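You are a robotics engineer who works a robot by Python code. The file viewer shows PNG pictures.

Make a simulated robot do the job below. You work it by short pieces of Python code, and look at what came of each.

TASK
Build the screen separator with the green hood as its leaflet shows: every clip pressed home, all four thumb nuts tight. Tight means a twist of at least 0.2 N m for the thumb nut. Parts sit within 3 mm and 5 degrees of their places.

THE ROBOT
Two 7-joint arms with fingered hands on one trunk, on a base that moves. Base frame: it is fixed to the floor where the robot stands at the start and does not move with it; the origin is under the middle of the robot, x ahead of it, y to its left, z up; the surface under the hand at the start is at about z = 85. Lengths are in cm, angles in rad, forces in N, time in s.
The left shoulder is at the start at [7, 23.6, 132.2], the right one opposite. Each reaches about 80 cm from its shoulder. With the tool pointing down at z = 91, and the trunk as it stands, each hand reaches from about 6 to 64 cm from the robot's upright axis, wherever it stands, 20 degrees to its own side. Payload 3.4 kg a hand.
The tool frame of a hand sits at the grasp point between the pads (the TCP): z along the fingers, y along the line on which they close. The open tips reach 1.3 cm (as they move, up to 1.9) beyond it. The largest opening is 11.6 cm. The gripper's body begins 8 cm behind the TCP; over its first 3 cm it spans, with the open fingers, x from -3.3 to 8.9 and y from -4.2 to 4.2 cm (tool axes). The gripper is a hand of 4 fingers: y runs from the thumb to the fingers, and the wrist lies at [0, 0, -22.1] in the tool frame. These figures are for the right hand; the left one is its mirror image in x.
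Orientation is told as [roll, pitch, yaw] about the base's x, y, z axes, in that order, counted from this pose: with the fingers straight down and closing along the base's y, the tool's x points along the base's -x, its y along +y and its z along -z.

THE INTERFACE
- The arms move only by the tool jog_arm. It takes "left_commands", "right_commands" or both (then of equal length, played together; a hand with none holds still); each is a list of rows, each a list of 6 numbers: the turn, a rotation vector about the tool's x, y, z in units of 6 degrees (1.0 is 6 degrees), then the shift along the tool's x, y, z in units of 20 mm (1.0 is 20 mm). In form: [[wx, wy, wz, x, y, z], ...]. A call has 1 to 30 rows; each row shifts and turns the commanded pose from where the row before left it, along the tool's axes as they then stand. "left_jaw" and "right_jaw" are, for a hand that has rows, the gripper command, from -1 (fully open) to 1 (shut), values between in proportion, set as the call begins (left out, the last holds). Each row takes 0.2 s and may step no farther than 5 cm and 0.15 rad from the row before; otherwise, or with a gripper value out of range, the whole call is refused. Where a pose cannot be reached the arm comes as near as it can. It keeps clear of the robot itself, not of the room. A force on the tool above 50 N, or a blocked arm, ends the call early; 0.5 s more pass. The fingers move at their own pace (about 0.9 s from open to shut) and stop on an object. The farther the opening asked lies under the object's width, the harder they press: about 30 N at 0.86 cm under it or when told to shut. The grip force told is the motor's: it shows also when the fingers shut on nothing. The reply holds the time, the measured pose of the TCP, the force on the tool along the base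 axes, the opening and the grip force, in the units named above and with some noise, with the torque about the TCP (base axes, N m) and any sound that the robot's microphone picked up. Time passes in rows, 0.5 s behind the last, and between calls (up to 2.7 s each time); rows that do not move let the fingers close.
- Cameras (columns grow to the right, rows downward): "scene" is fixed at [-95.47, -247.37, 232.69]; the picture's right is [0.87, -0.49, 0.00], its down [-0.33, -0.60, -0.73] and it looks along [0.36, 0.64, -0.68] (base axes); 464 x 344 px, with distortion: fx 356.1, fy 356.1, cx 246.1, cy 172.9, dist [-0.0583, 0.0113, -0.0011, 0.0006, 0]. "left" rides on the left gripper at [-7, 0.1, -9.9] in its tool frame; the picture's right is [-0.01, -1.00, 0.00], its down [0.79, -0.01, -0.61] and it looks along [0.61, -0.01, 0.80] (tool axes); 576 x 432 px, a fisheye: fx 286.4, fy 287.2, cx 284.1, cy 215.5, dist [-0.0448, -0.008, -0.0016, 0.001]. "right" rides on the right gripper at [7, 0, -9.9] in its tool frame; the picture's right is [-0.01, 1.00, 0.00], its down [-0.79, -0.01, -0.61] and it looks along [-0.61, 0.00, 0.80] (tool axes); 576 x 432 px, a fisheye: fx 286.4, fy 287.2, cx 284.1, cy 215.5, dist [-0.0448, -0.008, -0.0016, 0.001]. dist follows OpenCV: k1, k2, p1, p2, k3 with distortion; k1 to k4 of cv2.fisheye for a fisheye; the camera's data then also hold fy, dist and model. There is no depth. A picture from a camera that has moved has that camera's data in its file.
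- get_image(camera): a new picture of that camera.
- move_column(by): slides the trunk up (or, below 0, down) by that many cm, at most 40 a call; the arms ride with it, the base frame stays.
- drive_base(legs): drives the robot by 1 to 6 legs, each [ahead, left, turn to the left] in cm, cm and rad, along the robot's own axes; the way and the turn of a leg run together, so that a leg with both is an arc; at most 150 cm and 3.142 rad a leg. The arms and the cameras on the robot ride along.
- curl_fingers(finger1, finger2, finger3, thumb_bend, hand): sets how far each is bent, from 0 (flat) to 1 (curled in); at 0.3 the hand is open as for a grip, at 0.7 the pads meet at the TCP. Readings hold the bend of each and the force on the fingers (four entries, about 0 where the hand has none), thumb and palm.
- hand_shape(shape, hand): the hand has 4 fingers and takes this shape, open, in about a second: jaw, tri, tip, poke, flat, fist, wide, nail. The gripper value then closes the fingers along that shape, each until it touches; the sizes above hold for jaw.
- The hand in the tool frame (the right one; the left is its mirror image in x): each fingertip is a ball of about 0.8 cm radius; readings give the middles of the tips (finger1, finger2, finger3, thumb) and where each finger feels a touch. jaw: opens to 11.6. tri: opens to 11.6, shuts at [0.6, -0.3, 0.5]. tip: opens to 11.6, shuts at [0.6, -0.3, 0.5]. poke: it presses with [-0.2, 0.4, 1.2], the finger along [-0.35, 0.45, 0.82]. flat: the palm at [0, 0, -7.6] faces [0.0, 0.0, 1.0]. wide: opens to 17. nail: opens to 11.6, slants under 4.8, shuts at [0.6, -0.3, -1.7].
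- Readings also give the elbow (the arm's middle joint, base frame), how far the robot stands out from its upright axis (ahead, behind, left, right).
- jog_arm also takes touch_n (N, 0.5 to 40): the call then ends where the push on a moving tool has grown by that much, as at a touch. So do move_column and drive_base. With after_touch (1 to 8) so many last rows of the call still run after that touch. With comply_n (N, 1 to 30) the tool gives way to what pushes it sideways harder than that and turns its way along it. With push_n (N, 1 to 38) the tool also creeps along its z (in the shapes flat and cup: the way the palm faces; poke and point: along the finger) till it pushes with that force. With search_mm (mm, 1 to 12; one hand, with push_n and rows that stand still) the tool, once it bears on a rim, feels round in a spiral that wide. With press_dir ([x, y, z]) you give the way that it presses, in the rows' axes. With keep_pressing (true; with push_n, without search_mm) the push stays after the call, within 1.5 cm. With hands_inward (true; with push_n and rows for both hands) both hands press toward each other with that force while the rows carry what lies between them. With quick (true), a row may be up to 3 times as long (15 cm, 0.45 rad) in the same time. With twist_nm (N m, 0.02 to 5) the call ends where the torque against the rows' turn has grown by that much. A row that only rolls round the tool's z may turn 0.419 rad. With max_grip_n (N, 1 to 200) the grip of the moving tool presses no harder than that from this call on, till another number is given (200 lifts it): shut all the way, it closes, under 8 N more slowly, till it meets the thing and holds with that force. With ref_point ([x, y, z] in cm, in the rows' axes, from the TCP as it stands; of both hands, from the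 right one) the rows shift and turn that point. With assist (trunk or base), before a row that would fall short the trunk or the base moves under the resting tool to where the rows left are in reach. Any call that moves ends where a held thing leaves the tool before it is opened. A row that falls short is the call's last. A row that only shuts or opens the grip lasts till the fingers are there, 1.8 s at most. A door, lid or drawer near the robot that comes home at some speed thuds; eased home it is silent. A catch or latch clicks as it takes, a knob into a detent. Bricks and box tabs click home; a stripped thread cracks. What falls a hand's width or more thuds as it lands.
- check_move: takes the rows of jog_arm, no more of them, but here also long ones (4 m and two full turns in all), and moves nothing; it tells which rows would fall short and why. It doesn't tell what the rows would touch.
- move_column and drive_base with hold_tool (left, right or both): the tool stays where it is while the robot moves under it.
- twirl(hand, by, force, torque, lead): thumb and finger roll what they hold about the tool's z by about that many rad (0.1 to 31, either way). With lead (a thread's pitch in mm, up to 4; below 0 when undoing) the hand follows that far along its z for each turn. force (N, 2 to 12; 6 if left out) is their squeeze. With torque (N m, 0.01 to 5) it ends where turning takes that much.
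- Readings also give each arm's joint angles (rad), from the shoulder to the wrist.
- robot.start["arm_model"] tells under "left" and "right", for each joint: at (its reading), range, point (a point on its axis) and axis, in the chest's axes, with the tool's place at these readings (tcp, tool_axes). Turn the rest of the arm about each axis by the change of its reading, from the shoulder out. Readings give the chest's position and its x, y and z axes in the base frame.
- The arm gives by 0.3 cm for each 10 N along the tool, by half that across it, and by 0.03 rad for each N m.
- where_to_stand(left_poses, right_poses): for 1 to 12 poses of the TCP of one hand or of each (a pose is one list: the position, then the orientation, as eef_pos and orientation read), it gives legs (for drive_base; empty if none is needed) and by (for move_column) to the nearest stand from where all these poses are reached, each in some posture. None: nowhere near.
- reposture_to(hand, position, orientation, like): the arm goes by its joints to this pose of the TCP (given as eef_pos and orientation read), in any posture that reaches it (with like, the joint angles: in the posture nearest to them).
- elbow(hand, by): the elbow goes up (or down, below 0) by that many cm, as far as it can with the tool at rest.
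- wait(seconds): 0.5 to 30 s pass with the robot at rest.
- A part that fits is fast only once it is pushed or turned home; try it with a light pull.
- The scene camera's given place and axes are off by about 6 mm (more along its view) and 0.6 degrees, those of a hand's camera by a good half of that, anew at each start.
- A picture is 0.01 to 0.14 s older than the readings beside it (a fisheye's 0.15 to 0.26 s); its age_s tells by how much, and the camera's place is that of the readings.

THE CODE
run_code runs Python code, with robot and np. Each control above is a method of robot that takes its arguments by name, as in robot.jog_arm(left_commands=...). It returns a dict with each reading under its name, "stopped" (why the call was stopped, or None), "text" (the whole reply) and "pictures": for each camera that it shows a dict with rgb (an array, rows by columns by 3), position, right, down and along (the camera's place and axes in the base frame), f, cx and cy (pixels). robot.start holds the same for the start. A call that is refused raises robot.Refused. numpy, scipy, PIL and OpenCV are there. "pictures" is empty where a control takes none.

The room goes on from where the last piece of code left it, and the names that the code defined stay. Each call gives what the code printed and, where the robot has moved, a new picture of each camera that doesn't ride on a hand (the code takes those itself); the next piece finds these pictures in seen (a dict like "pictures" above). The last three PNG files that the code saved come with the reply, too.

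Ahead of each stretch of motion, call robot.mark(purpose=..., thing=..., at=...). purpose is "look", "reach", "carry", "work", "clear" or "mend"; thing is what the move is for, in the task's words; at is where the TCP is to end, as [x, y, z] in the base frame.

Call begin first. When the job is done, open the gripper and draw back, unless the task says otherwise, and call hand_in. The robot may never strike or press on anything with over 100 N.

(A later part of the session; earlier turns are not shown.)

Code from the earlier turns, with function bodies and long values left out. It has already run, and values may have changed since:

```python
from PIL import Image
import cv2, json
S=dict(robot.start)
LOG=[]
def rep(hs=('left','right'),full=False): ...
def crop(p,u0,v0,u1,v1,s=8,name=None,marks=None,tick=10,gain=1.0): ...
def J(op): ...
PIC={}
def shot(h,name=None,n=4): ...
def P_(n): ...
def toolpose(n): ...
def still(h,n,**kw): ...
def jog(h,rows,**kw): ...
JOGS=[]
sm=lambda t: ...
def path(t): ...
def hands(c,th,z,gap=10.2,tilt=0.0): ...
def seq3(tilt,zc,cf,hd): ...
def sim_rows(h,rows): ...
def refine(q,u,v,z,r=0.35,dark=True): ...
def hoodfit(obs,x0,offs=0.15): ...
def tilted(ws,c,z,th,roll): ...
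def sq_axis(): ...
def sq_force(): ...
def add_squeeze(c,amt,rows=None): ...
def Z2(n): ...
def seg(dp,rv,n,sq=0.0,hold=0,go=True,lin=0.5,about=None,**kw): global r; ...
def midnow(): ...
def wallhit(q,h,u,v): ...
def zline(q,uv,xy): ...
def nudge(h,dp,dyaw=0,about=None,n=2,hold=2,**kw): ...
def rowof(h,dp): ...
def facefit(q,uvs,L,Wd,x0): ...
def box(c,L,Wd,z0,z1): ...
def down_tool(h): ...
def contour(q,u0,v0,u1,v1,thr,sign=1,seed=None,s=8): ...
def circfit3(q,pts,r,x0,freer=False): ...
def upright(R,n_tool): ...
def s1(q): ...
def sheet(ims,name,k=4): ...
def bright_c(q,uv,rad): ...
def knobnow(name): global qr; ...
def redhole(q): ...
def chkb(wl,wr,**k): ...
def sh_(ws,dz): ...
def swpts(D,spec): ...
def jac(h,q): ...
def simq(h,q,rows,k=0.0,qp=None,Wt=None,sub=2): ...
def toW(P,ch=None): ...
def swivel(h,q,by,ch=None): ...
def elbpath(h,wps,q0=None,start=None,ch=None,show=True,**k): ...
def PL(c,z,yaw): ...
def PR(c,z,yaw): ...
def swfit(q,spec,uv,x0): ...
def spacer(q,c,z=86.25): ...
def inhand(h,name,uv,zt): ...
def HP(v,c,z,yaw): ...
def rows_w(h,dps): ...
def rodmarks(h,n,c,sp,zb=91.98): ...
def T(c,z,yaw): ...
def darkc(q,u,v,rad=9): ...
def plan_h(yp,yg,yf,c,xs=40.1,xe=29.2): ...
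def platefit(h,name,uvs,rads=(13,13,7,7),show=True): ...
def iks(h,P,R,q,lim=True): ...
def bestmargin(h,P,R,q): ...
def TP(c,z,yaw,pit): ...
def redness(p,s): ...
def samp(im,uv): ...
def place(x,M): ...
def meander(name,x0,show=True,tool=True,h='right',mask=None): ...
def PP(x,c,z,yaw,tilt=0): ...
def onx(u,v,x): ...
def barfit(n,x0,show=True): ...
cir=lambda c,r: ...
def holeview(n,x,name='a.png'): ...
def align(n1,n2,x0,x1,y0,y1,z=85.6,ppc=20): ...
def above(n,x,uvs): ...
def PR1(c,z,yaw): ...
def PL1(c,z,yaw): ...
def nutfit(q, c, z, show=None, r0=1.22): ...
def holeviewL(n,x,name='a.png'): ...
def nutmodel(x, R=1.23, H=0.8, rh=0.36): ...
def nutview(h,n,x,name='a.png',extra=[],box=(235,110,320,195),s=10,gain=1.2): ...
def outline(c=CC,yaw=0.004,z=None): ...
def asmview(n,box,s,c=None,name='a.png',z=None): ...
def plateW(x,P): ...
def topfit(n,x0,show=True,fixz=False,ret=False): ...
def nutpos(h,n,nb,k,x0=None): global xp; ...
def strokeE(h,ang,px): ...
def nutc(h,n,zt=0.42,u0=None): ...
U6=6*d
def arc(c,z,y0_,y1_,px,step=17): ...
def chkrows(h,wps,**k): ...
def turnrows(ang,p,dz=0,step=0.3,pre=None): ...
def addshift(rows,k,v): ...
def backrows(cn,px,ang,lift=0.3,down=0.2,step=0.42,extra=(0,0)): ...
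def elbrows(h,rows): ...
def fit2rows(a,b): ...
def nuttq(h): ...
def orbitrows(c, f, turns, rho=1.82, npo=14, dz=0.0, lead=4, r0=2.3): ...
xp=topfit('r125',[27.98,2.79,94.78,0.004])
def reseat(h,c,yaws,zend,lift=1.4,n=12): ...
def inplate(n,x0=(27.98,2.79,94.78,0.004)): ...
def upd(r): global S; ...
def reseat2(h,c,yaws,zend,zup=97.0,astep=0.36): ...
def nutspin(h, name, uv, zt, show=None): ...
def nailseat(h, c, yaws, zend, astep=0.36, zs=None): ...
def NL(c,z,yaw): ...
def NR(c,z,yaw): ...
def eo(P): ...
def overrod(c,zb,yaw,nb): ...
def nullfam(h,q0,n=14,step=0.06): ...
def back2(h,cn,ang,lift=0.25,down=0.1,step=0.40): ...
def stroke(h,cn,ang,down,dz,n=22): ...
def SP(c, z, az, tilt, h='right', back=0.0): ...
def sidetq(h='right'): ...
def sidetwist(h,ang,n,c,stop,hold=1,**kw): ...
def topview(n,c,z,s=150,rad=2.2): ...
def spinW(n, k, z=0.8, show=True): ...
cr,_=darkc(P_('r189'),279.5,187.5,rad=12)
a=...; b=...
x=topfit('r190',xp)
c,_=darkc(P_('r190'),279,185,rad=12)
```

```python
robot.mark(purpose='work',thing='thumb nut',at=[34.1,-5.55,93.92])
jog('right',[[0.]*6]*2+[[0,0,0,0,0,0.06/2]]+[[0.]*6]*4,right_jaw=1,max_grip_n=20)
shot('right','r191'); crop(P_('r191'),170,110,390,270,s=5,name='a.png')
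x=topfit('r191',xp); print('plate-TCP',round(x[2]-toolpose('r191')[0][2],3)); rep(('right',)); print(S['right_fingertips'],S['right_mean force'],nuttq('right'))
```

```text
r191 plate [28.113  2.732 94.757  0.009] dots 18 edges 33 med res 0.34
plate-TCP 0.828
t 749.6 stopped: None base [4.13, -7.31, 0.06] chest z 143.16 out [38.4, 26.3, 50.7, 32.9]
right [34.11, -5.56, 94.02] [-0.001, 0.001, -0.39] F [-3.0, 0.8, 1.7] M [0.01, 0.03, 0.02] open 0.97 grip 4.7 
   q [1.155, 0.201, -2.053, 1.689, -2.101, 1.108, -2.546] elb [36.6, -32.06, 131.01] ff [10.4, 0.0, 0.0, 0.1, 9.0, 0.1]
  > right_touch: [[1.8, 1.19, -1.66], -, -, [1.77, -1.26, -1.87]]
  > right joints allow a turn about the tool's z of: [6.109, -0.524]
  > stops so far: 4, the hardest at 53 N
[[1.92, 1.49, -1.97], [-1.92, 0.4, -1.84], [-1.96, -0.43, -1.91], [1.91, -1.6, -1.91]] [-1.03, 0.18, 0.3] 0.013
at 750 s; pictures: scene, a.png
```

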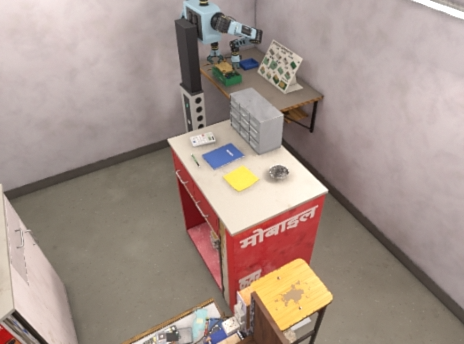

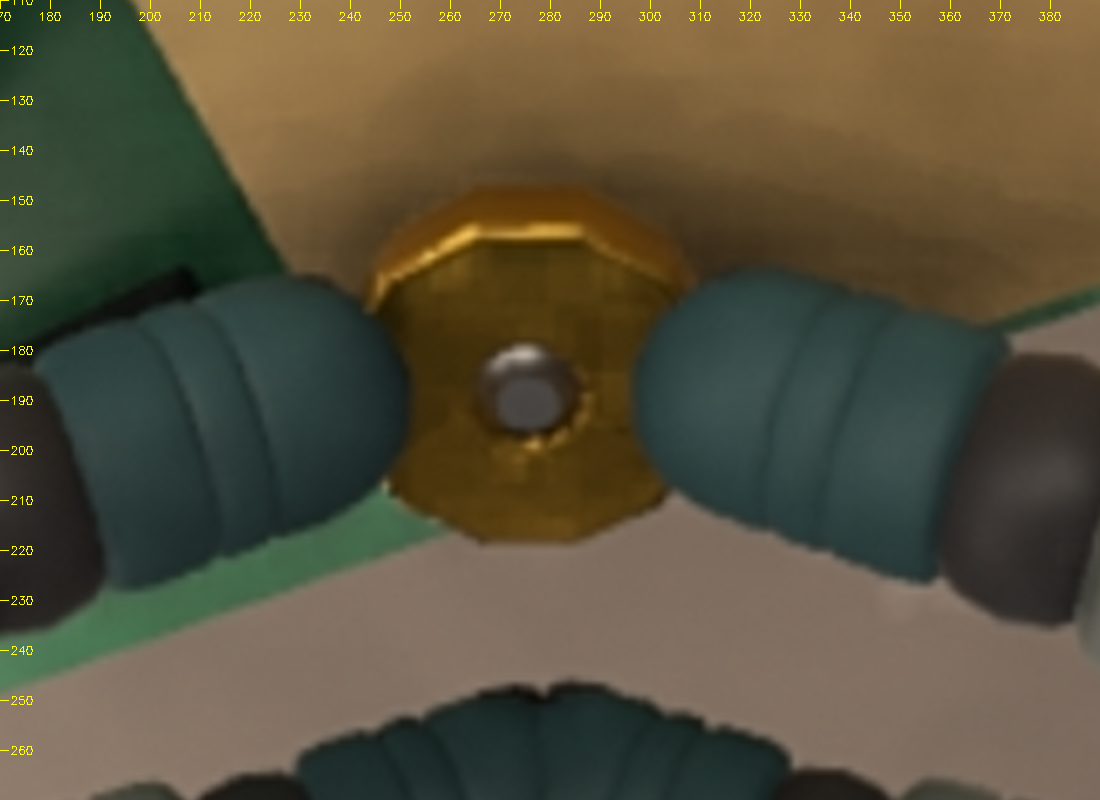

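```python
jog('right',[[0,0,0,0,0,0.07/2]]+[[0.]*6]*4,right_jaw=1,max_grip_n=22)
shot('right','r192'); crop(P_('r192'),170,110,390,270,s=5,name='a.png')
x=topfit('r192',xp); print('plate-TCP',round(x[2]-toolpose('r192')[0][2],3)); rep(('right',)); print(S['right_fingertips'],S['right_mean force'],nuttq('right'))
```

```text
r192 plate [28.095  2.796 94.866  0.007] dots 18 edges 33 med res 0.4
plate-TCP 0.806
t 751.1 stopped: None base [4.13, -7.31, 0.06] chest z 143.15 out [38.4, 26.3, 50.7, 32.9]
right [34.11, -5.44, 94.03] [-0.001, 0.003, -0.39] F [-3.2, 0.4, 3.1] M [0.0, 0.04, 0.01] open 0.93 grip 14.6 
   q [1.154, 0.201, -2.053, 1.688, -2.1, 1.107, -2.548] elb [36.6, -32.06, 131.01] ff [11.2, 0.1, 0.0, 0.1, 11.4, 0.0]
  > right_touch: [[1.81, 1.23, -1.73], -, -, [1.79, -1.23, -1.76]]
  > right joints allow a turn about the tool's z of: [6.109, -0.524]
  > stops so far: 4, the hardest at 53 N
[[1.91, 1.43, -1.91], [-1.92, 0.4, -1.84], [-1.88, -0.32, -1.8], [1.86, -1.52, -1.93]] [-2.17, 0.03, 2.07] -0.006
at 751 s; pictures: scene, a.png
```

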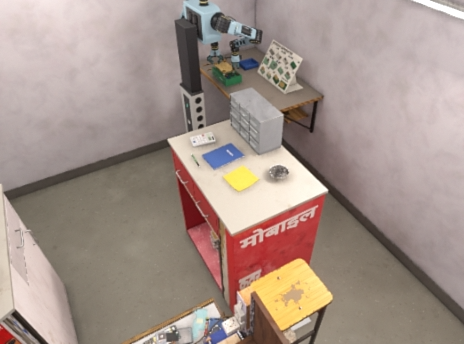

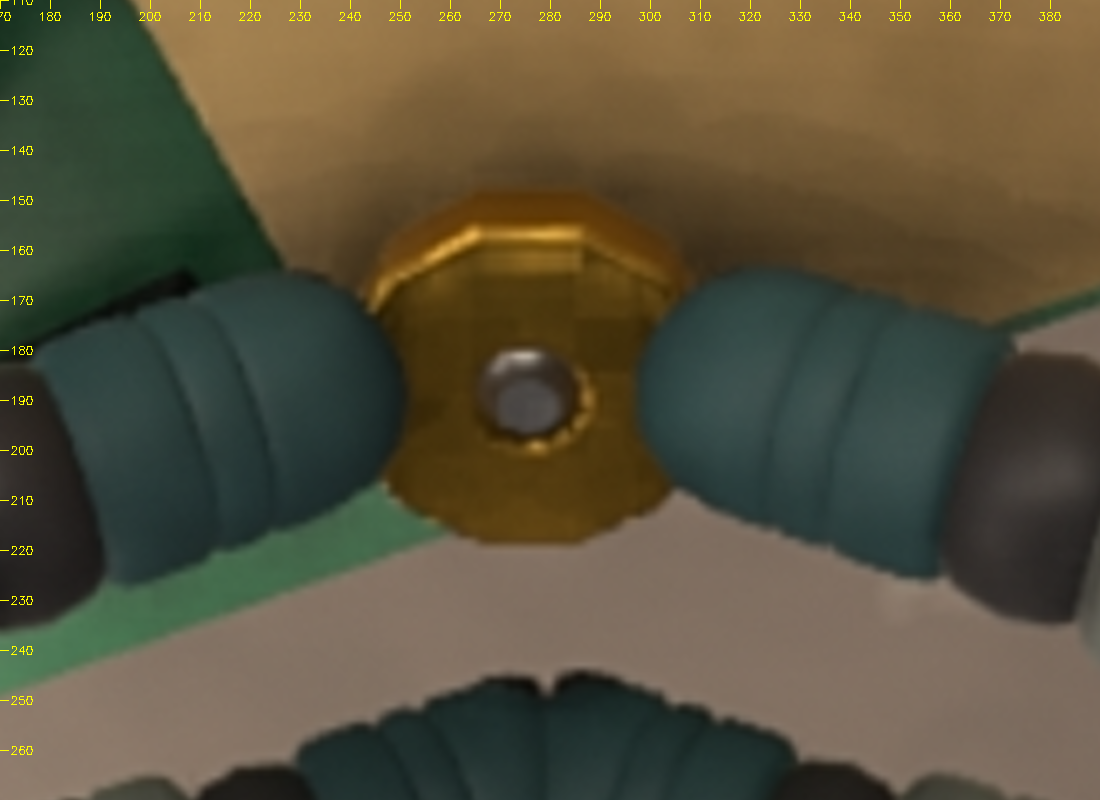

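```python
jog('right',[[0,0,0,0.04/2,0,0.09/2]]+[[0.]*6]*5,right_jaw=1,max_grip_n=28)
shot('right','r193'); crop(P_('r193'),170,110,390,270,s=5,name='a.png')
x=topfit('r193',xp); print('plate-TCP',round(x[2]-toolpose('r193')[0][2],3)); rep(('right',)); print(S['right_fingertips'],S['right_mean force'],nuttq('right'))
```

```text
r193 plate [28.115  2.78  94.831  0.008] dots 18 edges 32 med res 0.39
plate-TCP 0.806
t 752.4 stopped: None base [4.13, -7.31, 0.06] chest z 143.15 out [38.4, 26.3, 50.7, 32.9]
right [34.07, -5.43, 94.02] [-0.001, 0.002, -0.382] F [-2.6, -0.1, 3.5] M [-0.02, 0.03, -0.01] open 0.94 grip 13.6 
   q [1.155, 0.199, -2.053, 1.688, -2.098, 1.107, -2.555] elb [37.05, -32.17, 130.76] ff [10.8, 0.0, 0.0, 0.0, 11.4, 0.0]
  > right_touch: [[1.83, 1.29, -1.67], -, -, [1.64, -1.17, -1.84]]
  > right joints allow a turn about the tool's z of: [6.109, -0.524]
  > stops so far: 4, the hardest at 53 N
[[1.91, 1.43, -1.91], [-1.92, 0.4, -1.84], [-1.95, -0.44, -1.84], [1.86, -1.52, -1.93]] [-2.41, 0.06, 3.69] -0.03
at 752 s; pictures: scene, a.png
```

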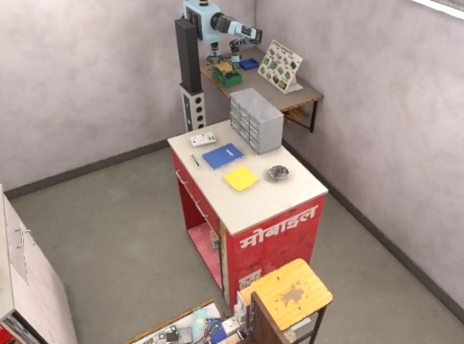

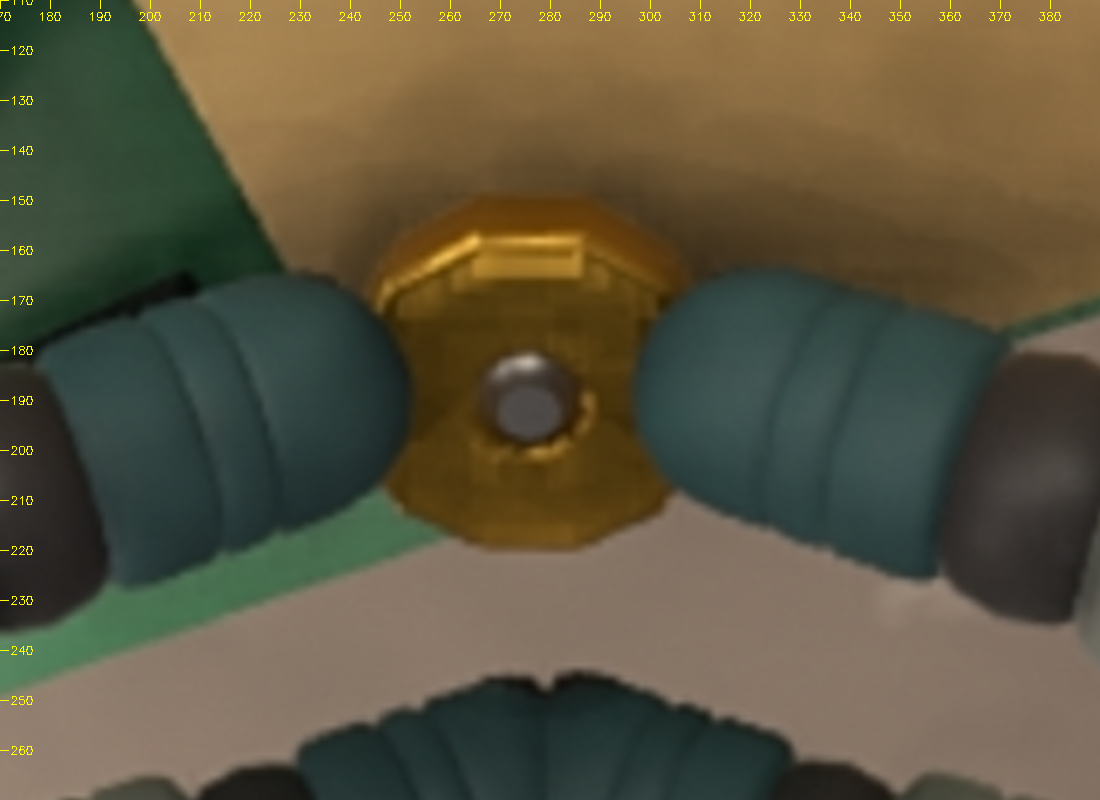

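```python
names=[n for n in PIC if n[0] in 'rl' and n[1:].isdigit()]
rn=[n for n in names if n[0]=='r' and int(n[1:])>=150]; ln=[n for n in names if n[0]=='l' and int(n[1:])>=130]
def sheet(ns,fn,cols=8):
    ims=[]
    for n in ns:
        im=crop(P_(n),215,130,345,240,s=1.6,tick=0).copy(); p,R=toolpose(n)[:2]
        cv2.putText(im,'%s %.0f,%.0f,%.2f'%(n,p[0],p[1],p[2]),(2,12),0,0.42,(255,255,255),1); ims.append(im)
    while len(ims)%cols: ims.append(np.zeros_like(ims[0]))
    Image.fromarray(np.vstack([np.hstack(ims[i:i+cols]) for i in range(0,len(ims),cols)])).save(fn)
sheet(rn,'a.png'); sheet(ln,'b.png')
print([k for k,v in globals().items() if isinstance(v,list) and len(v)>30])
```

```text
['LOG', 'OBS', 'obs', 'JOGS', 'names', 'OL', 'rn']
at 752 s; pictures: a.png, b.png
```

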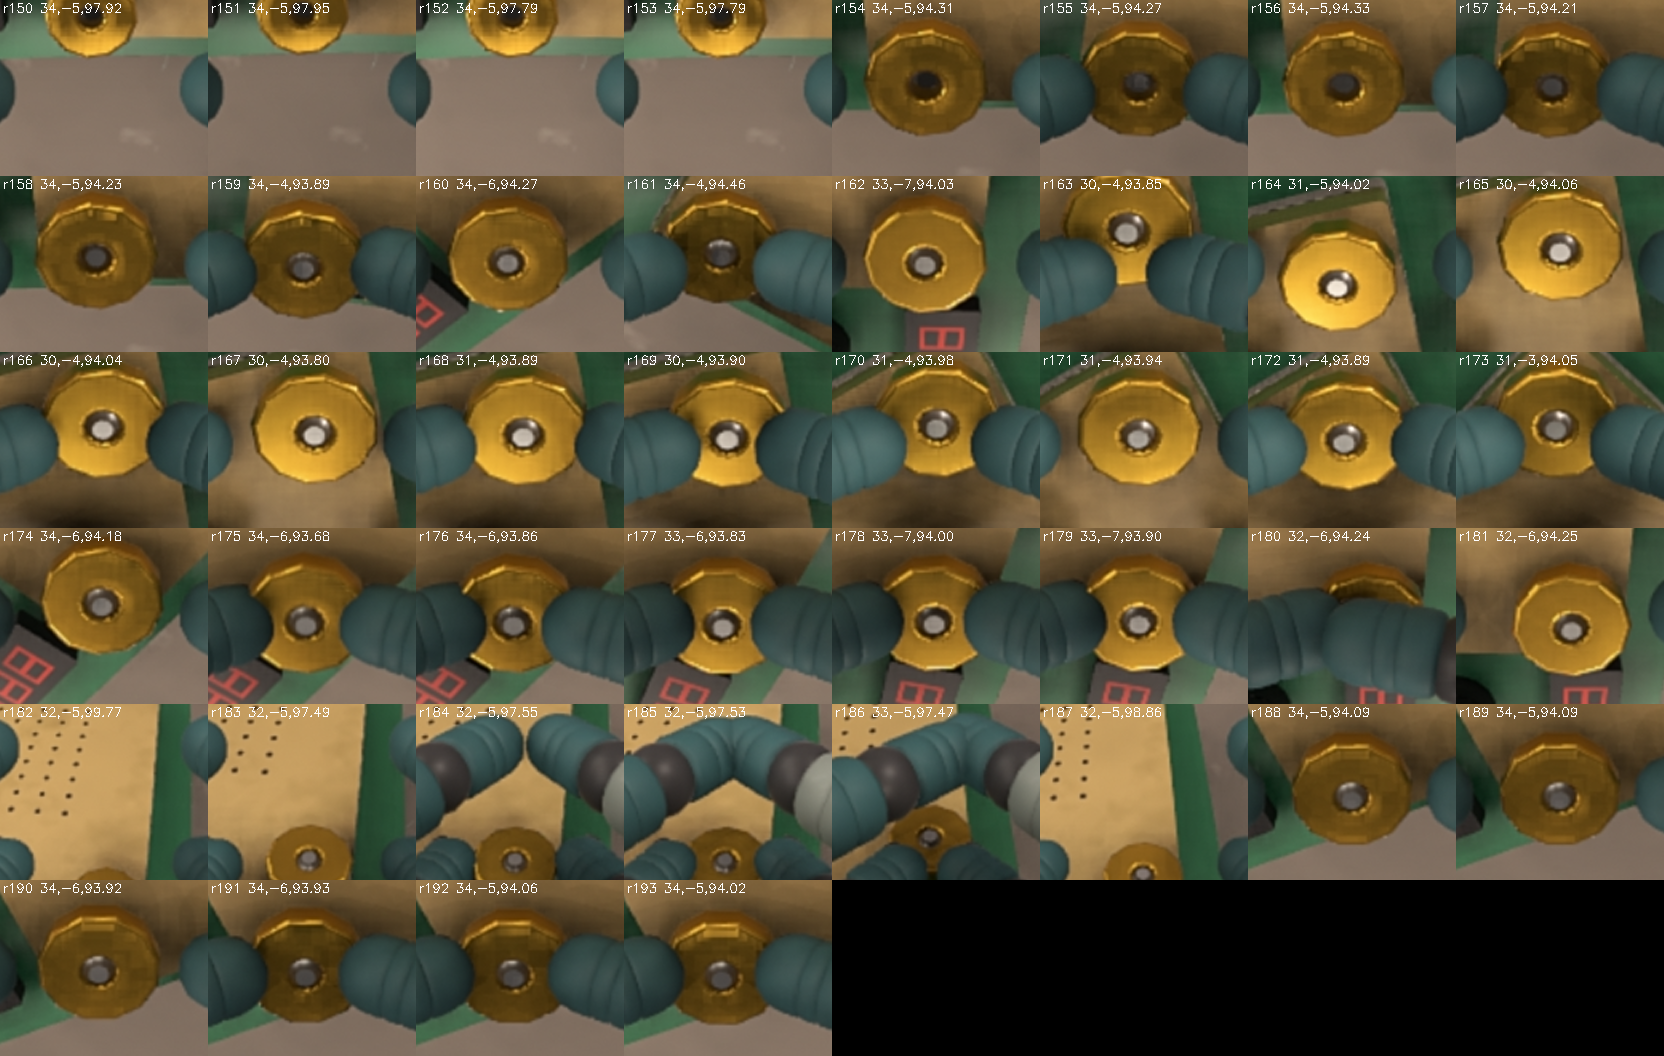

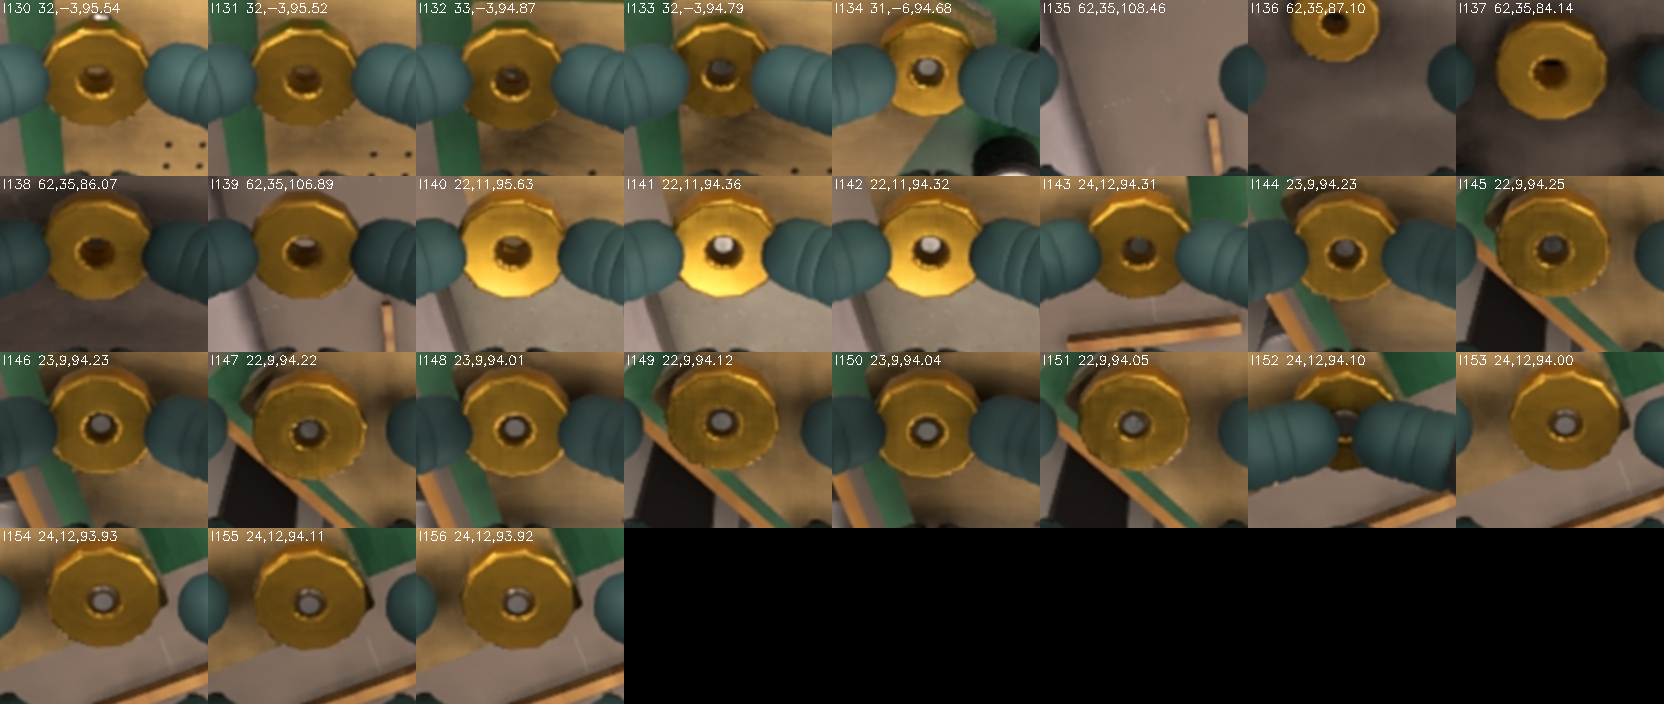

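```python
for L in LOG[-125:]:
    for h in ('right','left'):
        ff=L[h+'_finger forces']
        p=L[h+'_eef_pos']
        if max(ff)>3 and p[2]<95.2:
            ft=L[h+'_fingertips']; t=L.get(h+'_touch')
            ts=' '.join('(%.2f %.2f %.2f)'%tuple(a) for a in t if a is not None and not isinstance(a,str)) if t else ''
            print('%.0f %s p(%.1f %.1f %.2f) yaw%4.0f Fz %4.1f Mz %5.2f g%4.1f ff %4.1f %4.1f tips y %.2f %.2f z %.2f %.2f x %.2f %.2f'%(L['time'],h[0],*p,np.degrees(L[h+'_orientation'][2]),L[h+'_force'][2],L[h+'_moment'][2],L[h+'_gripper_force'],ff[0],ff[4],ft[0][1],ft[3][1],ft[0][2],ft[3][2],ft[0][0],ft[3][0]),ts, (L['stopped'] or '')[:18])
```

```text
0.00 g13.6 ff 14.3 13.8 tips y 6.04 -6.16 z 0.54 0.53 x -1.93 -1.87 (-1.86 5.73 0.50) (1.98 5.65 0.51) (1.83 -5.93 0.62) (-1.88 -5.80 0.52) 
425 r p(20.8 -42.0 86.35) yaw-167 Fz  0.4 Mz  0.00 g 7.9 ff  6.1  6.0 tips y 1.89 -1.79 z 0.42 0.38 x 1.96 1.94 (1.76 1.30 0.43) (2.00 -1.26 0.34) 
425 l p(53.7 30.0 86.13) yaw -88 Fz 11.1 Mz -0.01 g13.9 ff 14.7 14.1 tips y 6.04 -6.16 z 0.54 0.53 x -1.93 -1.87 (-1.89 5.72 0.60) (1.92 5.55 0.48) (1.81 -5.81 0.57) (-1.91 -5.68 0.52) 
427 r p(20.9 -41.9 88.99) yaw-167 Fz  0.6 Mz -0.02 g 8.2 ff  6.0  6.1 tips y 1.69 -1.79 z 0.37 0.38 x 1.92 1.94 (1.69 1.13 0.41) (1.94 -1.12 0.44) 
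427 l p(53.5 30.0 87.61) yaw -88 Fz -4.7 Mz  0.00 g14.0 ff 13.1 13.9 tips y 6.04 -6.16 z 0.54 0.53 x -1.93 -1.87 (-1.89 5.46 0.42) (1.87 5.54 0.39) (1.85 -5.72 0.51) (-1.90 -5.71 0.42) 
450 l p(30.7 28.3 86.38) yaw -45 Fz  3.0 Mz -0.02 g 3.0 ff  0.4  0.5 tips y 1.80 -1.94 z 0.52 0.33 x -1.94 -1.91 (-1.82 1.08 0.59) (1.85 0.62 1.30) (-1.98 -1.31 0.42) 
452 l p(30.7 28.3 86.42) yaw -45 Fz -0.7 Mz -0.03 g 8.3 ff  6.4  6.5 tips y 1.62 -1.79 z 0.44 0.40 x -1.89 -1.89 (-1.83 1.09 0.37) (-1.87 -1.28 0.45) 
453 l p(30.7 28.3 86.40) yaw -45 Fz -0.2 Mz -0.01 g 7.5 ff  6.4  6.4 tips y 1.62 -1.79 z 0.44 0.40 x -1.89 -1.89 (-1.80 1.05 0.38) (-1.92 -1.29 0.40) stopped in row 4 (
458 l p(30.7 28.3 86.41) yaw -45 Fz  0.2 Mz -0.02 g 7.6 ff  6.6  6.5 tips y 1.62 -1.79 z 0.44 0.40 x -1.89 -1.89 (-1.78 0.97 0.33) (-1.91 -1.33 0.44) 
460 l p(30.7 28.4 86.35) yaw -45 Fz -0.7 Mz -0.04 g 8.1 ff  6.5  6.6 tips y 1.62 -1.79 z 0.44 0.40 x -1.89 -1.89 (-1.70 1.03 0.42) (-1.84 -1.34 0.31) 
463 l p(30.6 28.2 86.28) yaw -45 Fz  0.1 Mz  0.04 g 8.0 ff  6.6  6.5 tips y 1.62 -1.79 z 0.44 0.40 x -1.89 -1.89 (-1.85 1.06 0.43) (-1.88 -1.22 0.41) 
466 l p(30.7 28.2 86.37) yaw -45 Fz  0.0 Mz  0.00 g 7.5 ff  6.5  6.6 tips y 1.62 -1.79 z 0.44 0.40 x -1.89 -1.89 (-1.81 1.06 0.35) (-1.82 -1.29 0.46) 
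550 r p(25.3 -5.8 93.79) yaw -30 Fz -0.1 Mz  0.00 g19.7 ff 16.7 16.0 tips y 1.40 -1.57 z -1.94 -1.88 x 1.95 1.94 (1.97 1.12 -1.94) (1.92 -1.23 -1.85) 
553 r p(24.5 -6.7 93.83) yaw -67 Fz  1.0 Mz  0.03 g20.3 ff 15.6 14.8 tips y 1.32 -1.55 z -1.87 -1.93 x 1.91 1.85 (1.87 1.09 -1.95) (1.86 -1.14 -1.82) stopped in row 6 (
556 r p(23.9 -6.7 93.83) yaw -85 Fz  1.5 Mz  0.26 g30.2 ff 29.9 34.8 tips y 1.32 -1.41 z -1.87 -1.97 x 1.91 1.98 (1.84 1.14 -1.90) (1.92 -1.29 -1.71) 
575 l p(33.0 12.3 93.87) yaw-112 Fz  0.8 Mz  0.08 g20.1 ff 18.3 19.9 tips y 1.39 -1.41 z -1.77 -2.03 x -1.88 -1.89 (-1.93 1.24 -1.83) (-1.71 -1.25 -1.70) stopped in row 14 
577 l p(33.6 12.1 93.91) yaw-130 Fz  0.5 Mz  0.31 g29.8 ff 29.3 32.2 tips y 1.27 -1.37 z -1.86 -1.89 x -1.97 -1.88 (-1.80 1.24 -1.82) (-1.76 -1.26 -1.65) 
578 l p(33.9 11.7 93.94) yaw-140 Fz -0.5 Mz  0.41 g30.1 ff 30.2 33.6 tips y 1.27 -1.37 z -1.86 -1.89 x -1.97 -1.88 (-1.87 1.27 -1.79) (-1.83 -1.24 -1.63) 
589 l p(42.2 31.9 86.24) yaw -90 Fz -1.2 Mz -0.01 g 6.5 ff  3.9  3.8 tips y 1.77 -1.75 z -1.84 -1.81 x -1.92 -1.89 (-1.70 1.29 -1.78) (-2.00 -1.26 -1.85) 
595 l p(32.6 -3.3 94.92) yaw -90 Fz  1.6 Mz -0.02 g 6.4 ff  4.3  4.2 tips y 1.66 -1.60 z -1.79 -1.86 x -1.92 -1.85 (-1.85 1.22 -1.85) (-1.91 -1.15 -1.78) stopped in row 7 (
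597 l p(32.3 -3.2 94.76) yaw -90 Fz -0.5 Mz  0.00 g 5.9 ff  2.5  3.1 tips y 1.56 -1.40 z -1.88 -1.94 x -1.88 -1.86 (-1.61 1.19 -1.13) (-1.75 -1.11 -1.21) stopped in row 6 (
601 l p(31.1 -5.8 94.74) yaw  30 Fz  4.7 Mz  0.10 g10.1 ff  9.6  8.3 tips y 1.45 -1.40 z -1.80 -1.94 x -1.95 -1.86 (-1.80 1.19 -1.02) (-1.69 -1.08 -1.12) 
618 l p(62.0 34.9 84.12) yaw -10 Fz  2.6 Mz -0.03 g 3.9 ff  3.2  3.4 tips y 1.87 -1.74 z -1.68 -1.70 x -1.90 -1.88 (-1.87 1.43 -1.31) (-2.00 -1.33 -1.27) 
620 l p(61.9 35.2 86.11) yaw -10 Fz  0.3 Mz  0.02 g 5.9 ff  5.2  5.2 tips y 1.84 -1.64 z -1.83 -1.80 x -1.93 -1.91 (-1.80 1.17 -1.72) (-1.91 -1.06 -1.83) 
631 l p(21.7 10.7 94.42) yaw -10 Fz -0.1 Mz -0.05 g 6.0 ff  3.9  5.3 tips y 1.55 -1.56 z -1.84 -1.60 x -1.94 -1.90 (-1.83 1.07 -1.83) (-1.90 -1.23 -1.70) stopped in row 8 (
632 l p(21.7 10.7 94.38) yaw -10 Fz  0.5 Mz -0.01 g 5.9 ff  4.5  5.4 tips y 1.55 -1.56 z -1.84 -1.60 x -1.94 -1.90 (-1.77 1.20 -1.81) (-1.89 -1.24 -1.71) 
634 l p(24.0 12.4 94.36) yaw-101 Fz -1.0 Mz  0.00 g 9.6 ff  8.0  9.9 tips y 1.55 -1.62 z -1.84 -1.80 x -1.94 -1.93 (-1.93 1.21 -1.79) (-1.98 -1.23 -1.73) 
640 r p(34.2 -4.6 94.19) yaw  10 Fz  6.7 Mz  0.01 g12.2 ff 12.9 11.7 tips y 1.73 -1.63 z -1.92 -1.95 x 1.88 1.95 (1.72 1.17 -1.69) (1.85 -1.05 -1.72) 
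640 l p(22.9 8.7 94.36) yaw  69 Fz  0.9 Mz  0.00 g11.8 ff 11.4 13.3 tips y 1.55 -1.49 z -1.84 -1.76 x -1.94 -1.92 (-1.89 1.23 -1.75) (-1.73 -1.15 -1.74) 
654 r p(34.2 -4.6 94.22) yaw  10 Fz  1.5 Mz  0.07 g12.2 ff  9.2  9.7 tips y 1.54 -1.73 z -1.91 -1.81 x 1.89 1.91 (1.84 1.13 -1.68) (1.82 -1.22 -1.69) 
654 l p(23.0 8.6 94.31) yaw  75 Fz -0.9 Mz  0.00 g12.2 ff  7.8  9.4 tips y 1.68 -1.72 z -1.74 -1.77 x -1.98 -1.91 (-1.99 1.09 -1.77) (-1.83 -1.26 -1.82) 
665 r p(34.3 -4.4 93.84) yaw  10 Fz  0.0 Mz  0.03 g13.5 ff 12.2 12.9 tips y 1.62 -1.74 z -1.79 -1.93 x 1.87 1.91 (1.89 1.06 -1.82) (1.92 -1.23 -1.95) 
665 l p(23.1 8.7 94.05) yaw  75 Fz  0.6 Mz  0.06 g13.8 ff 12.9 10.7 tips y 1.74 -1.75 z -1.76 -1.80 x -1.85 -1.90 (-1.88 1.13 -1.71) (-1.75 -1.24 -1.71) 
676 r p(34.0 -3.7 94.46) yaw  33 Fz  6.4 Mz  0.00 g19.7 ff 20.6 14.1 tips y 1.42 -1.47 z -1.88 -1.94 x 1.96 1.84 (1.81 1.11 -1.28) (2.02 -1.21 -1.15) 
676 l p(23.2 8.7 94.06) yaw  75 Fz  1.0 Mz  0.02 g20.1 ff 16.4 17.0 tips y 1.70 -1.62 z -1.81 -1.84 x -1.90 -1.93 (-1.85 1.24 -1.83) (-1.78 -1.13 -1.76) 
687 r p(29.7 -4.4 93.72) yaw 167 Fz  0.1 Mz  0.06 g20.4 ff  8.2 12.0 tips y 0.86 -1.18 z -2.03 -1.98 x 1.88 1.93 (2.04 0.81 -1.84) (2.02 -1.05 -1.89) stopped in row 17 
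687 l p(24.5 12.2 94.15) yaw-116 Fz  3.0 Mz  0.03 g20.0 ff 62.2 49.0 tips y 0.94 -0.91 z -2.08 -2.02 x -1.94 -1.89 (-1.83 1.04 -1.24) (-1.90 -0.96 -1.31) stopped in row 17 
692 r p(30.3 -4.3 94.07) yaw 168 Fz  1.4 Mz -0.04 g20.1 ff 14.2 12.8 tips y 1.56 -1.37 z -1.74 -1.90 x 2.00 1.84 (1.89 1.13 -1.82) (1.81 -1.07 -1.81) 
696 r p(30.5 -4.4 93.81) yaw 168 Fz  5.9 Mz -0.01 g 4.6 ff 11.2  8.5 tips y 1.45 -1.14 z -1.86 -1.91 x 1.93 1.93 (1.86 1.31 -1.51) (1.85 -0.99 -1.76) 
698 r p(30.6 -3.6 93.98) yaw 152 Fz  4.6 Mz  0.03 g 7.8 ff  5.1  5.7 tips y 1.63 -1.14 z -1.91 -1.91 x 1.98 1.93 (2.04 1.27 -1.74) (2.01 -1.01 -1.64) 
703 r p(30.9 -4.0 93.84) yaw 152 Fz  0.2 Mz  0.03 g20.1 ff  4.2  4.5 tips y 1.49 -1.40 z -1.79 -1.78 x 1.88 1.79 (1.82 1.23 -1.80) (1.90 -1.18 -1.84) 
705 r p(31.1 -3.2 94.10) yaw 133 Fz  1.4 Mz  0.04 g 9.9 ff  7.6 10.1 tips y 1.51 -1.27 z -1.91 -1.90 x 1.92 1.93 (1.98 1.24 -1.58) (2.09 -1.24 -1.62) 
714 r p(33.6 -6.2 93.82) yaw -49 Fz  3.3 Mz  0.05 g24.0 ff 29.4 22.0 tips y 1.36 -1.32 z -1.96 -1.85 x 1.91 1.92 (1.83 1.17 -1.74) (1.84 -1.24 -1.84) 
716 r p(33.3 -6.4 93.79) yaw -63 Fz  1.0 Mz  0.24 g24.7 ff 34.6 21.7 tips y 1.31 -1.32 z -1.99 -1.85 x 1.90 1.92 (1.73 1.22 -1.57) (1.84 -1.08 -1.89) stopped in row 4 (
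717 r p(32.8 -6.5 93.98) yaw -75 Fz -0.7 Mz  0.17 g 6.3 ff 10.1  5.7 tips y 1.44 -1.41 z -1.86 -1.65 x 1.87 1.82 (1.77 1.23 -1.26) (1.85 -1.18 -1.68) 
719 r p(32.9 -6.6 93.88) yaw -75 Fz -0.2 Mz  0.15 g16.4 ff 13.7 13.3 tips y 1.44 -1.41 z -1.86 -1.82 x 1.87 1.75 (1.59 1.21 -1.42) (1.91 -1.14 -1.80) 
720 r p(32.9 -6.5 93.90) yaw -75 Fz  2.3 Mz  0.20 g25.9 ff 24.8 22.6 tips y 1.39 -1.35 z -1.98 -1.80 x 1.88 1.75 (1.67 1.19 -1.59) (1.83 -1.17 -1.78) 
722 r p(32.1 -6.4 94.23) yaw -88 Fz  3.9 Mz  0.16 g25.6 ff  0.0 114.5 tips y 0.28 -0.63 z -2.63 -2.14 x 1.89 1.88 (1.86 -0.30 -1.38) stopped in row 5 (
750 r p(34.1 -5.6 94.02) yaw -22 Fz  1.7 Mz  0.02 g 4.7 ff 10.4  9.0 tips y 1.49 -1.60 z -1.97 -1.91 x 1.92 1.91 (1.80 1.19 -1.66) (1.77 -1.26 -1.87) 
751 r p(34.1 -5.4 94.03) yaw -22 Fz  3.1 Mz  0.01 g14.6 ff 11.2 11.4 tips y 1.43 -1.52 z -1.91 -1.93 x 1.91 1.86 (1.81 1.23 -1.73) (1.79 -1.23 -1.76) 
752 r p(34.1 -5.4 94.02) yaw -22 Fz  3.5 Mz -0.01 g13.6 ff 10.8 11.4 tips y 1.43 -1.52 z -1.91 -1.93 x 1.91 1.86 (1.83 1.29 -1.67) (1.64 -1.17 -1.84)
at 752 s; pictures: none, as the robot has not moved
```

```python
for j in JOGS[-26:]:
    kw=j[1]; s=''
    for h in ('left','right'):
        if h+'_commands' in kw and kw[h+'_commands'] is not None:
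            A=np.array(kw[h+'_commands']); s+=' %s n%d turn%s shift%s'%(h[0],len(A),(A[:,:3].sum(0)*U6).round(2),(A[:,3:].sum(0)*2).round(2))
    print(s,{k:(round(v,2) if isinstance(v,float) else v) for k,v in kw.items() if 'commands' not in k}, [x if not isinstance(x,dict) else x.get('time') for x in j[2:]])
for L in LOG[-14:]:
    print(L['time'],[l for l in L['text'].split('\n') if not l.startswith(('time','left_','right_','trunk travel','robot x','stands out','chest','right joints','left joints','stops so'))])
```

```text
r n4 turn[0. 0. 0.] shift[ 0.12  0.1  -0.1 ] {'right_jaw': 0.47} [None, [4.25, -7.3, 143.14]]
 r n5 turn[0. 0. 0.] shift[0. 0. 0.] {'right_jaw': 1, 'max_grip_n': 20} [None, [4.28, -7.27, 143.14]]
 r n7 turn[0.   0.   0.32] shift[0. 0. 0.] {'ref_point': [1.9310412168705726, 0.0045663814972738415, -1.85], 'twist_nm': 0.36, 'right_jaw': 1, 'max_grip_n': 30} [None, [4.1, -7.18, 143.35]]
 r n15 turn[ 0.   0.  -3.1] shift[ 1.17  5.76 -0.13] {'right_jaw': 0.43, 'quick': True} [None, [4.25, -7.14, 143.07]]
 r n2 turn[0. 0. 0.] shift[0.11 0.09 0.14] {} [None, [4.23, -7.17, 143.08]]
 r n7 turn[0. 0. 0.] shift[0.   0.   0.24] {'right_jaw': 1, 'max_grip_n': 10} [None, [4.2, -7.19, 143.07]]
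 r n4 turn[0. 0. 0.] shift[0. 0. 0.] {'right_jaw': 1, 'max_grip_n': 24} [None, [4.26, -7.35, 143.24]]
 r n6 turn[0.   0.   0.42] shift[0. 0. 0.] {'ref_point': [1.8547193635282477, 0.011296928980046028, -1.85], 'twist_nm': 0.3} [None, [4.3, -7.33, 143.24]]
 r n7 turn[0.  0.  0.2] shift[ 0.    0.   -0.12] {'ref_point': [1.7788872990745528, 0.039153821881870166, -1.85], 'twist_nm': 0.25, 'right_jaw': 1, 'max_grip_n': 30} [None, [4.18, -7.27, 143.17]]
 r n5 turn[0. 0. 0.] shift[0.   0.   0.12] {'right_jaw': 1, 'max_grip_n': 26} [None, [4.2, -7.28, 143.16]]
 r n4 turn[0. 0. 0.] shift[0.   0.   0.04] {} [None, [4.19, -7.29, 143.16]]
 r n5 turn[0.   0.   0.24] shift[0. 0. 0.] {'ref_point': [1.85, 0.04, -1.85], 'twist_nm': 0.26} [None, [3.93, -7.35, 143.22]]
 r n3 turn[0. 0. 0.] shift[0. 0. 0.] {'right_jaw': 0.34, 'max_grip_n': 15} [None, [4.19, -7.26, 143.14]]
 r n3 turn[0. 0. 0.] shift[ 0.03  0.29 -4.6 ] {} [None, [4.19, -7.28, 143.2]]
 r n17 turn[ 0.06  1.25 -0.06] shift[ 1.11 -0.08 -1.07] {'right_jaw': 0.33} [None, [4.3, -7.3, 143.19]]
 r n11 turn[0. 0. 0.] shift[-2.29  0.06  0.69] {'touch_n': 3} [None, [4.26, -7.31, 143.2]]
 r n6 turn[0. 0. 0.] shift[ 0.1  -0.   -0.03] {'right_jaw': 1, 'max_grip_n': 22} [None, [4.3, -7.32, 143.19]]
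 r n3 turn[0. 0. 0.] shift[0. 0. 0.] {} [None, [4.28, -7.32, 143.19]]
 r n6 turn[-0.14  0.    0.05] shift[0. 0. 0.] {'ref_point': [-1.9059643178234844, -0.024846694725072744, 0.5103709455711302], 'twist_nm': 0.3} [None, [4.19, -7.73, 143.22]]
 r n5 turn[0. 0. 0.] shift[ 1.24 -0.   -0.4 ] {'right_jaw': 0.28, 'max_grip_n': 15} [None, [4.24, -7.38, 143.35]]
 r n13 turn[ 0.07 -1.26 -0.07] shift[-0.97  0.03  0.08] {} [None, [4.22, -7.31, 143.22]]
 r n12 turn[-0.01  0.   -1.12] shift[0.1  1.91 4.36] {'right_jaw': 0.43, 'quick': True} [None, [4.23, -7.29, 143.22]]
 r n4 turn[0. 0. 0.] shift[-0.12  0.07  0.11] {} [None, [4.23, -7.29, 143.22]]
 r n7 turn[0. 0. 0.] shift[0.   0.   0.06] {'right_jaw': 1, 'max_grip_n': 20} [None, [4.26, -7.25, 143.16]]
 r n5 turn[0. 0. 0.] shift[0.   0.   0.07] {'right_jaw': 1, 'max_grip_n': 22} [None, [4.22, -7.26, 143.15]]
 r n6 turn[0. 0. 0.] shift[0.04 0.   0.09] {'right_jaw': 1, 'max_grip_n': 28} [None, [4.24, -7.27, 143.15]]
726.3 []
729.9 []
732.4 []
734.2 []
735.0 []
736.6 []
739.6 []
742.8 []
743.7 []
746.2 []
747.1 []
749.6 []
751.1 []
752.4 []
at 752 s; pictures: none, as the robot has not moved
```

```python
still('right',4)
rep(('right',)); print(S['right_fingertips'],S['right_mean force'],nuttq('right'))
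```

```text
t 753.3 stopped: None base [4.13, -7.31, 0.06] chest z 143.15 out [38.4, 26.3, 50.7, 32.9]
right [34.07, -5.43, 94.03] [-0.001, 0.002, -0.382] F [-1.9, 0.0, 3.8] M [0.01, 0.02, -0.01] open 0.94 grip 13.9 
   q [1.155, 0.199, -2.053, 1.688, -2.098, 1.107, -2.555] elb [37.05, -32.17, 130.76] ff [11.0, 0.0, 0.0, 0.0, 11.4, 0.0]
  > right_touch: [[1.84, 1.2, -1.72], -, -, [1.72, -1.17, -1.75]]
  > right joints allow a turn about the tool's z of: [6.109, -0.524]
  > stops so far: 4, the hardest at 53 N
[[1.91, 1.43, -1.91], [-1.92, 0.4, -1.84], [-1.95, -0.44, -1.84], [1.86, -1.52, -1.93]] [-2.35, -0.18, 3.92] -0.023
at 753 s; pictures: scene
```

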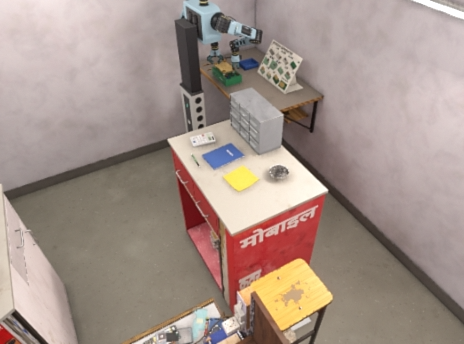

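```python
jog('right',[[0.]*6]*4,right_jaw=1,max_grip_n=4)
shot('right','r194'); crop(P_('r194'),170,110,390,270,s=5,name='a.png')
x=topfit('r194',xp); print('plate-TCP',round(x[2]-toolpose('r194')[0][2],3)); rep(('right',)); print(S['right_fingertips'],S['right_mean force'],nuttq('right'))
```

```text
r194 plate [28.099  2.809 94.753  0.009] dots 18 edges 33 med res 0.38
plate-TCP 0.846
t 754.5 stopped: None base [4.13, -7.31, 0.06] chest z 143.15 out [38.4, 26.3, 50.7, 32.9]
right [34.18, -5.39, 93.94] [-0.001, 0.002, -0.381] F [-1.6, 0.1, 4.0] M [0.04, 0.03, 0.02] open 0.95 grip 4.8 
   q [1.154, 0.199, -2.054, 1.686, -2.098, 1.107, -2.555] elb [37.06, -32.23, 130.72] ff [4.9, 0.1, 0.0, 0.0, 5.5, 0.0]
  > right_touch: [[1.66, 1.23, -1.81], -, -, [1.78, -1.33, -1.72]]
  > right joints allow a turn about the tool's z of: [6.109, -0.524]
  > stops so far: 4, the hardest at 53 N
[[1.84, 1.52, -1.86], [-1.91, 0.48, -1.65], [-1.95, -0.44, -1.84], [1.93, -1.59, -1.85]] [-1.67, 0.17, 3.39] 0.011
at 755 s; pictures: scene, a.png
```

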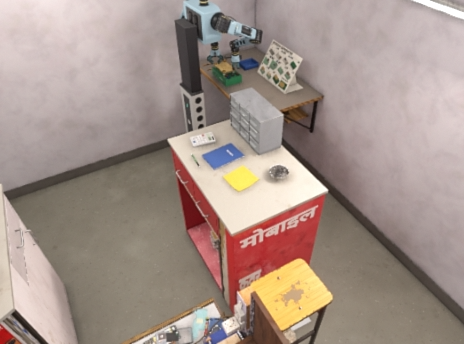

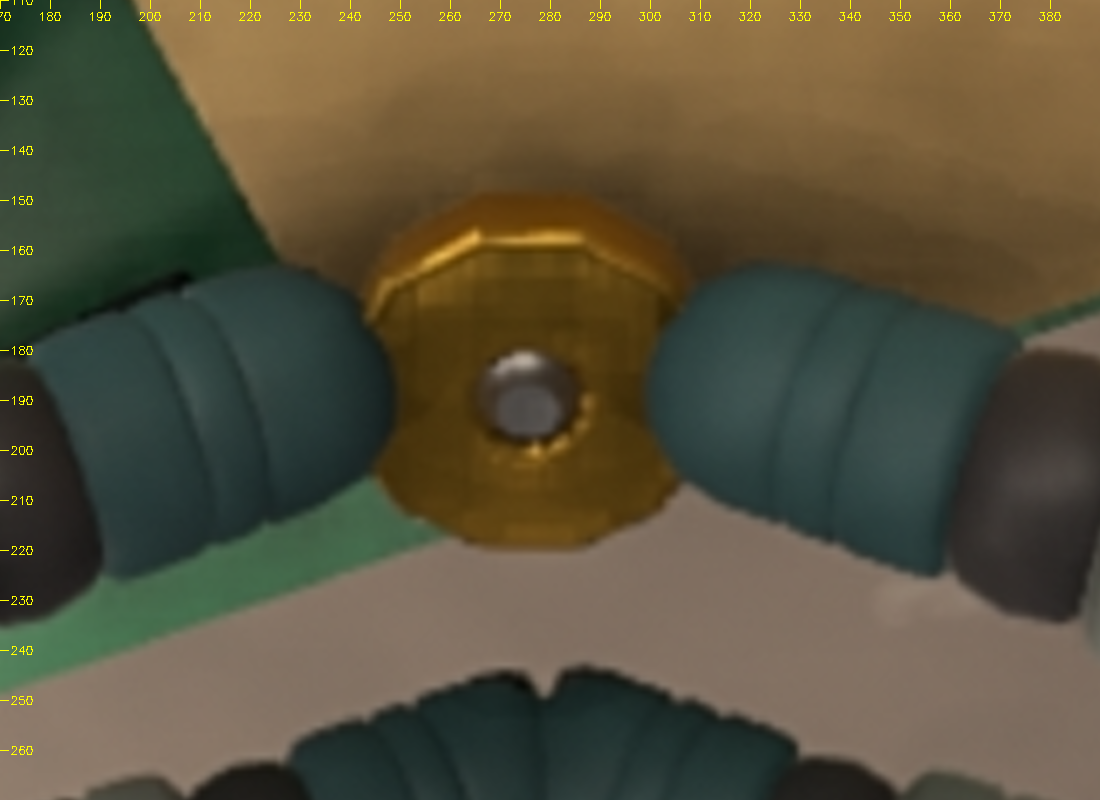

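```python
jog('right',[[0.]*6]*4,right_jaw=J(2.6),max_grip_n=10)
shot('right','r195'); crop(P_('r195'),170,110,390,270,s=5,name='a.png')
x=topfit('r195',xp); print('plate-TCP',round(x[2]-toolpose('r195')[0][2],3)); rep(('right',)); print(S['right_fingertips'],S['right_mean force'],nuttq('right'))
```

```text
r195 plate [28.084  2.845 94.727  0.008] dots 18 edges 31 med res 0.4
plate-TCP 0.907
t 756.3 stopped: None base [4.13, -7.31, 0.06] chest z 143.34 out [38.5, 26.3, 50.7, 32.9]
right [34.23, -5.37, 93.89] [-0.001, 0.004, -0.382] F [0.5, 0.2, 1.4] M [0.03, 0.03, -0.02] open 2.6 grip 0.0 
   q [1.154, 0.199, -2.054, 1.684, -2.1, 1.105, -2.555] elb [37.06, -32.23, 130.72] ff [0.0, 0.1, 0.0, 0.2, 0.1, 0.0]
  > right joints allow a turn about the tool's z of: [6.109, -0.524]
  > stops so far: 4, the hardest at 53 N
[[1.92, 2.11, -1.79], [-1.93, 2.1, -1.85], [-1.96, -2.08, -1.7], [1.88, -2.03, -1.72]] [-0.32, 0.37, 2.33] -0.013
at 756 s; pictures: scene, a.png
```

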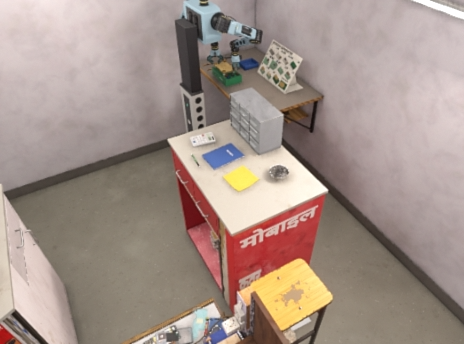

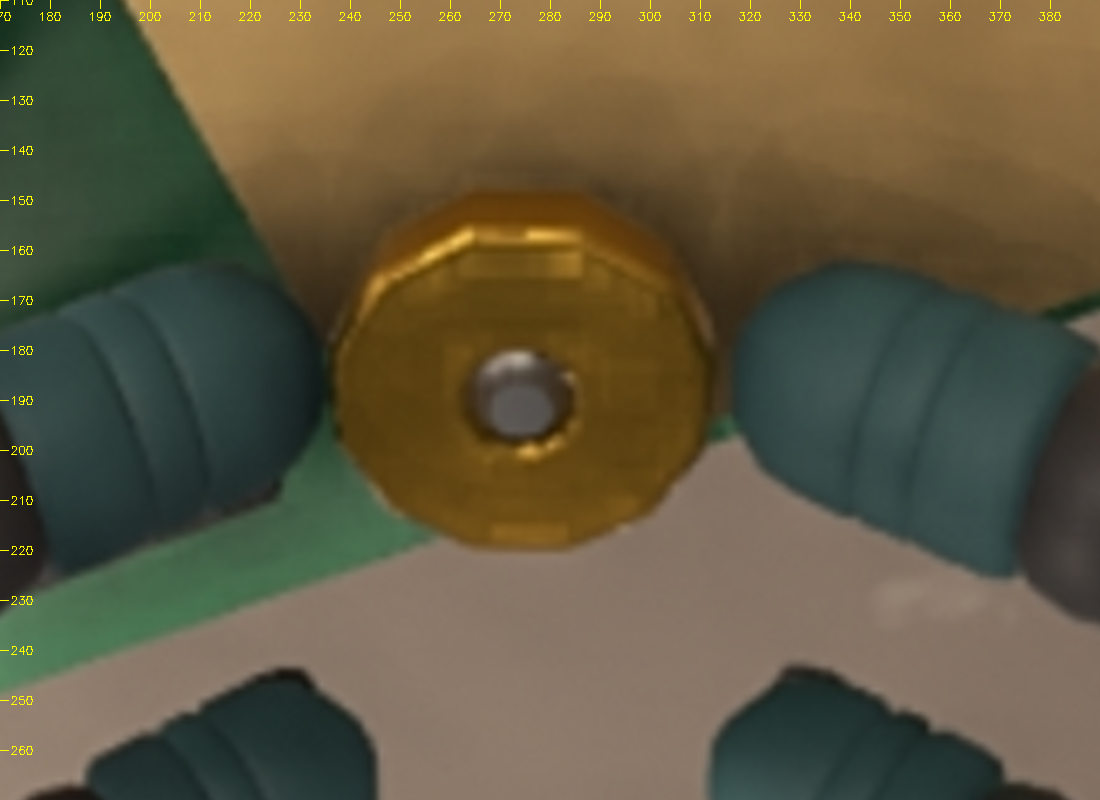

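```python
jog('right',[[0.]*6]*4,right_jaw=1,max_grip_n=10)
rep(('right',)); print(S['right_fingertips'],S['right_mean force'],nuttq('right'))
if S['right_gripper_force']>8 and abs(S['right_fingertips'][0][1]+S['right_fingertips'][3][1])<0.3:
    jog('right',[[0.]*6]*4,right_jaw=1,max_grip_n=24)
    rep(('right',)); print(S['right_fingertips'],S['right_mean force'],nuttq('right'))
shot('right','r196'); crop(P_('r196'),170,110,390,270,s=5,name='a.png')
x=topfit('r196',xp); print('plate-TCP',round(x[2]-toolpose('r196')[0][2],3))
```

```text
t 757.9 stopped: None base [4.14, -7.31, 0.06] chest z 143.19 out [38.6, 26.3, 50.8, 32.7]
right [34.2, -5.25, 93.85] [-0.004, 0.002, -0.382] F [0.7, 3.9, 1.0] M [-0.07, 0.08, -0.06] open 1.08 grip 10.2 
   q [1.154, 0.195, -2.053, 1.679, -2.094, 1.107, -2.559] elb [36.89, -32.17, 130.92] ff [8.4, 0.1, 0.0, 0.0, 4.8, 0.0]
  > right_touch: [[1.88, 1.03, -1.89], -, -, [1.94, -1.41, -1.87]]
  > right joints allow a turn about the tool's z of: [6.109, -0.524]
  > stops so far: 4, the hardest at 53 N
[[1.95, 1.14, -1.85], [-1.91, 0.39, -1.96], [-1.91, -0.42, -1.97], [1.93, -1.62, -2.0]] [-1.43, 1.91, 3.33] 0.012
r196 plate [28.128  2.86  94.71   0.008] dots 18 edges 31 med res 0.37
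plate-TCP 0.896
at 758 s; pictures: scene, a.png
```

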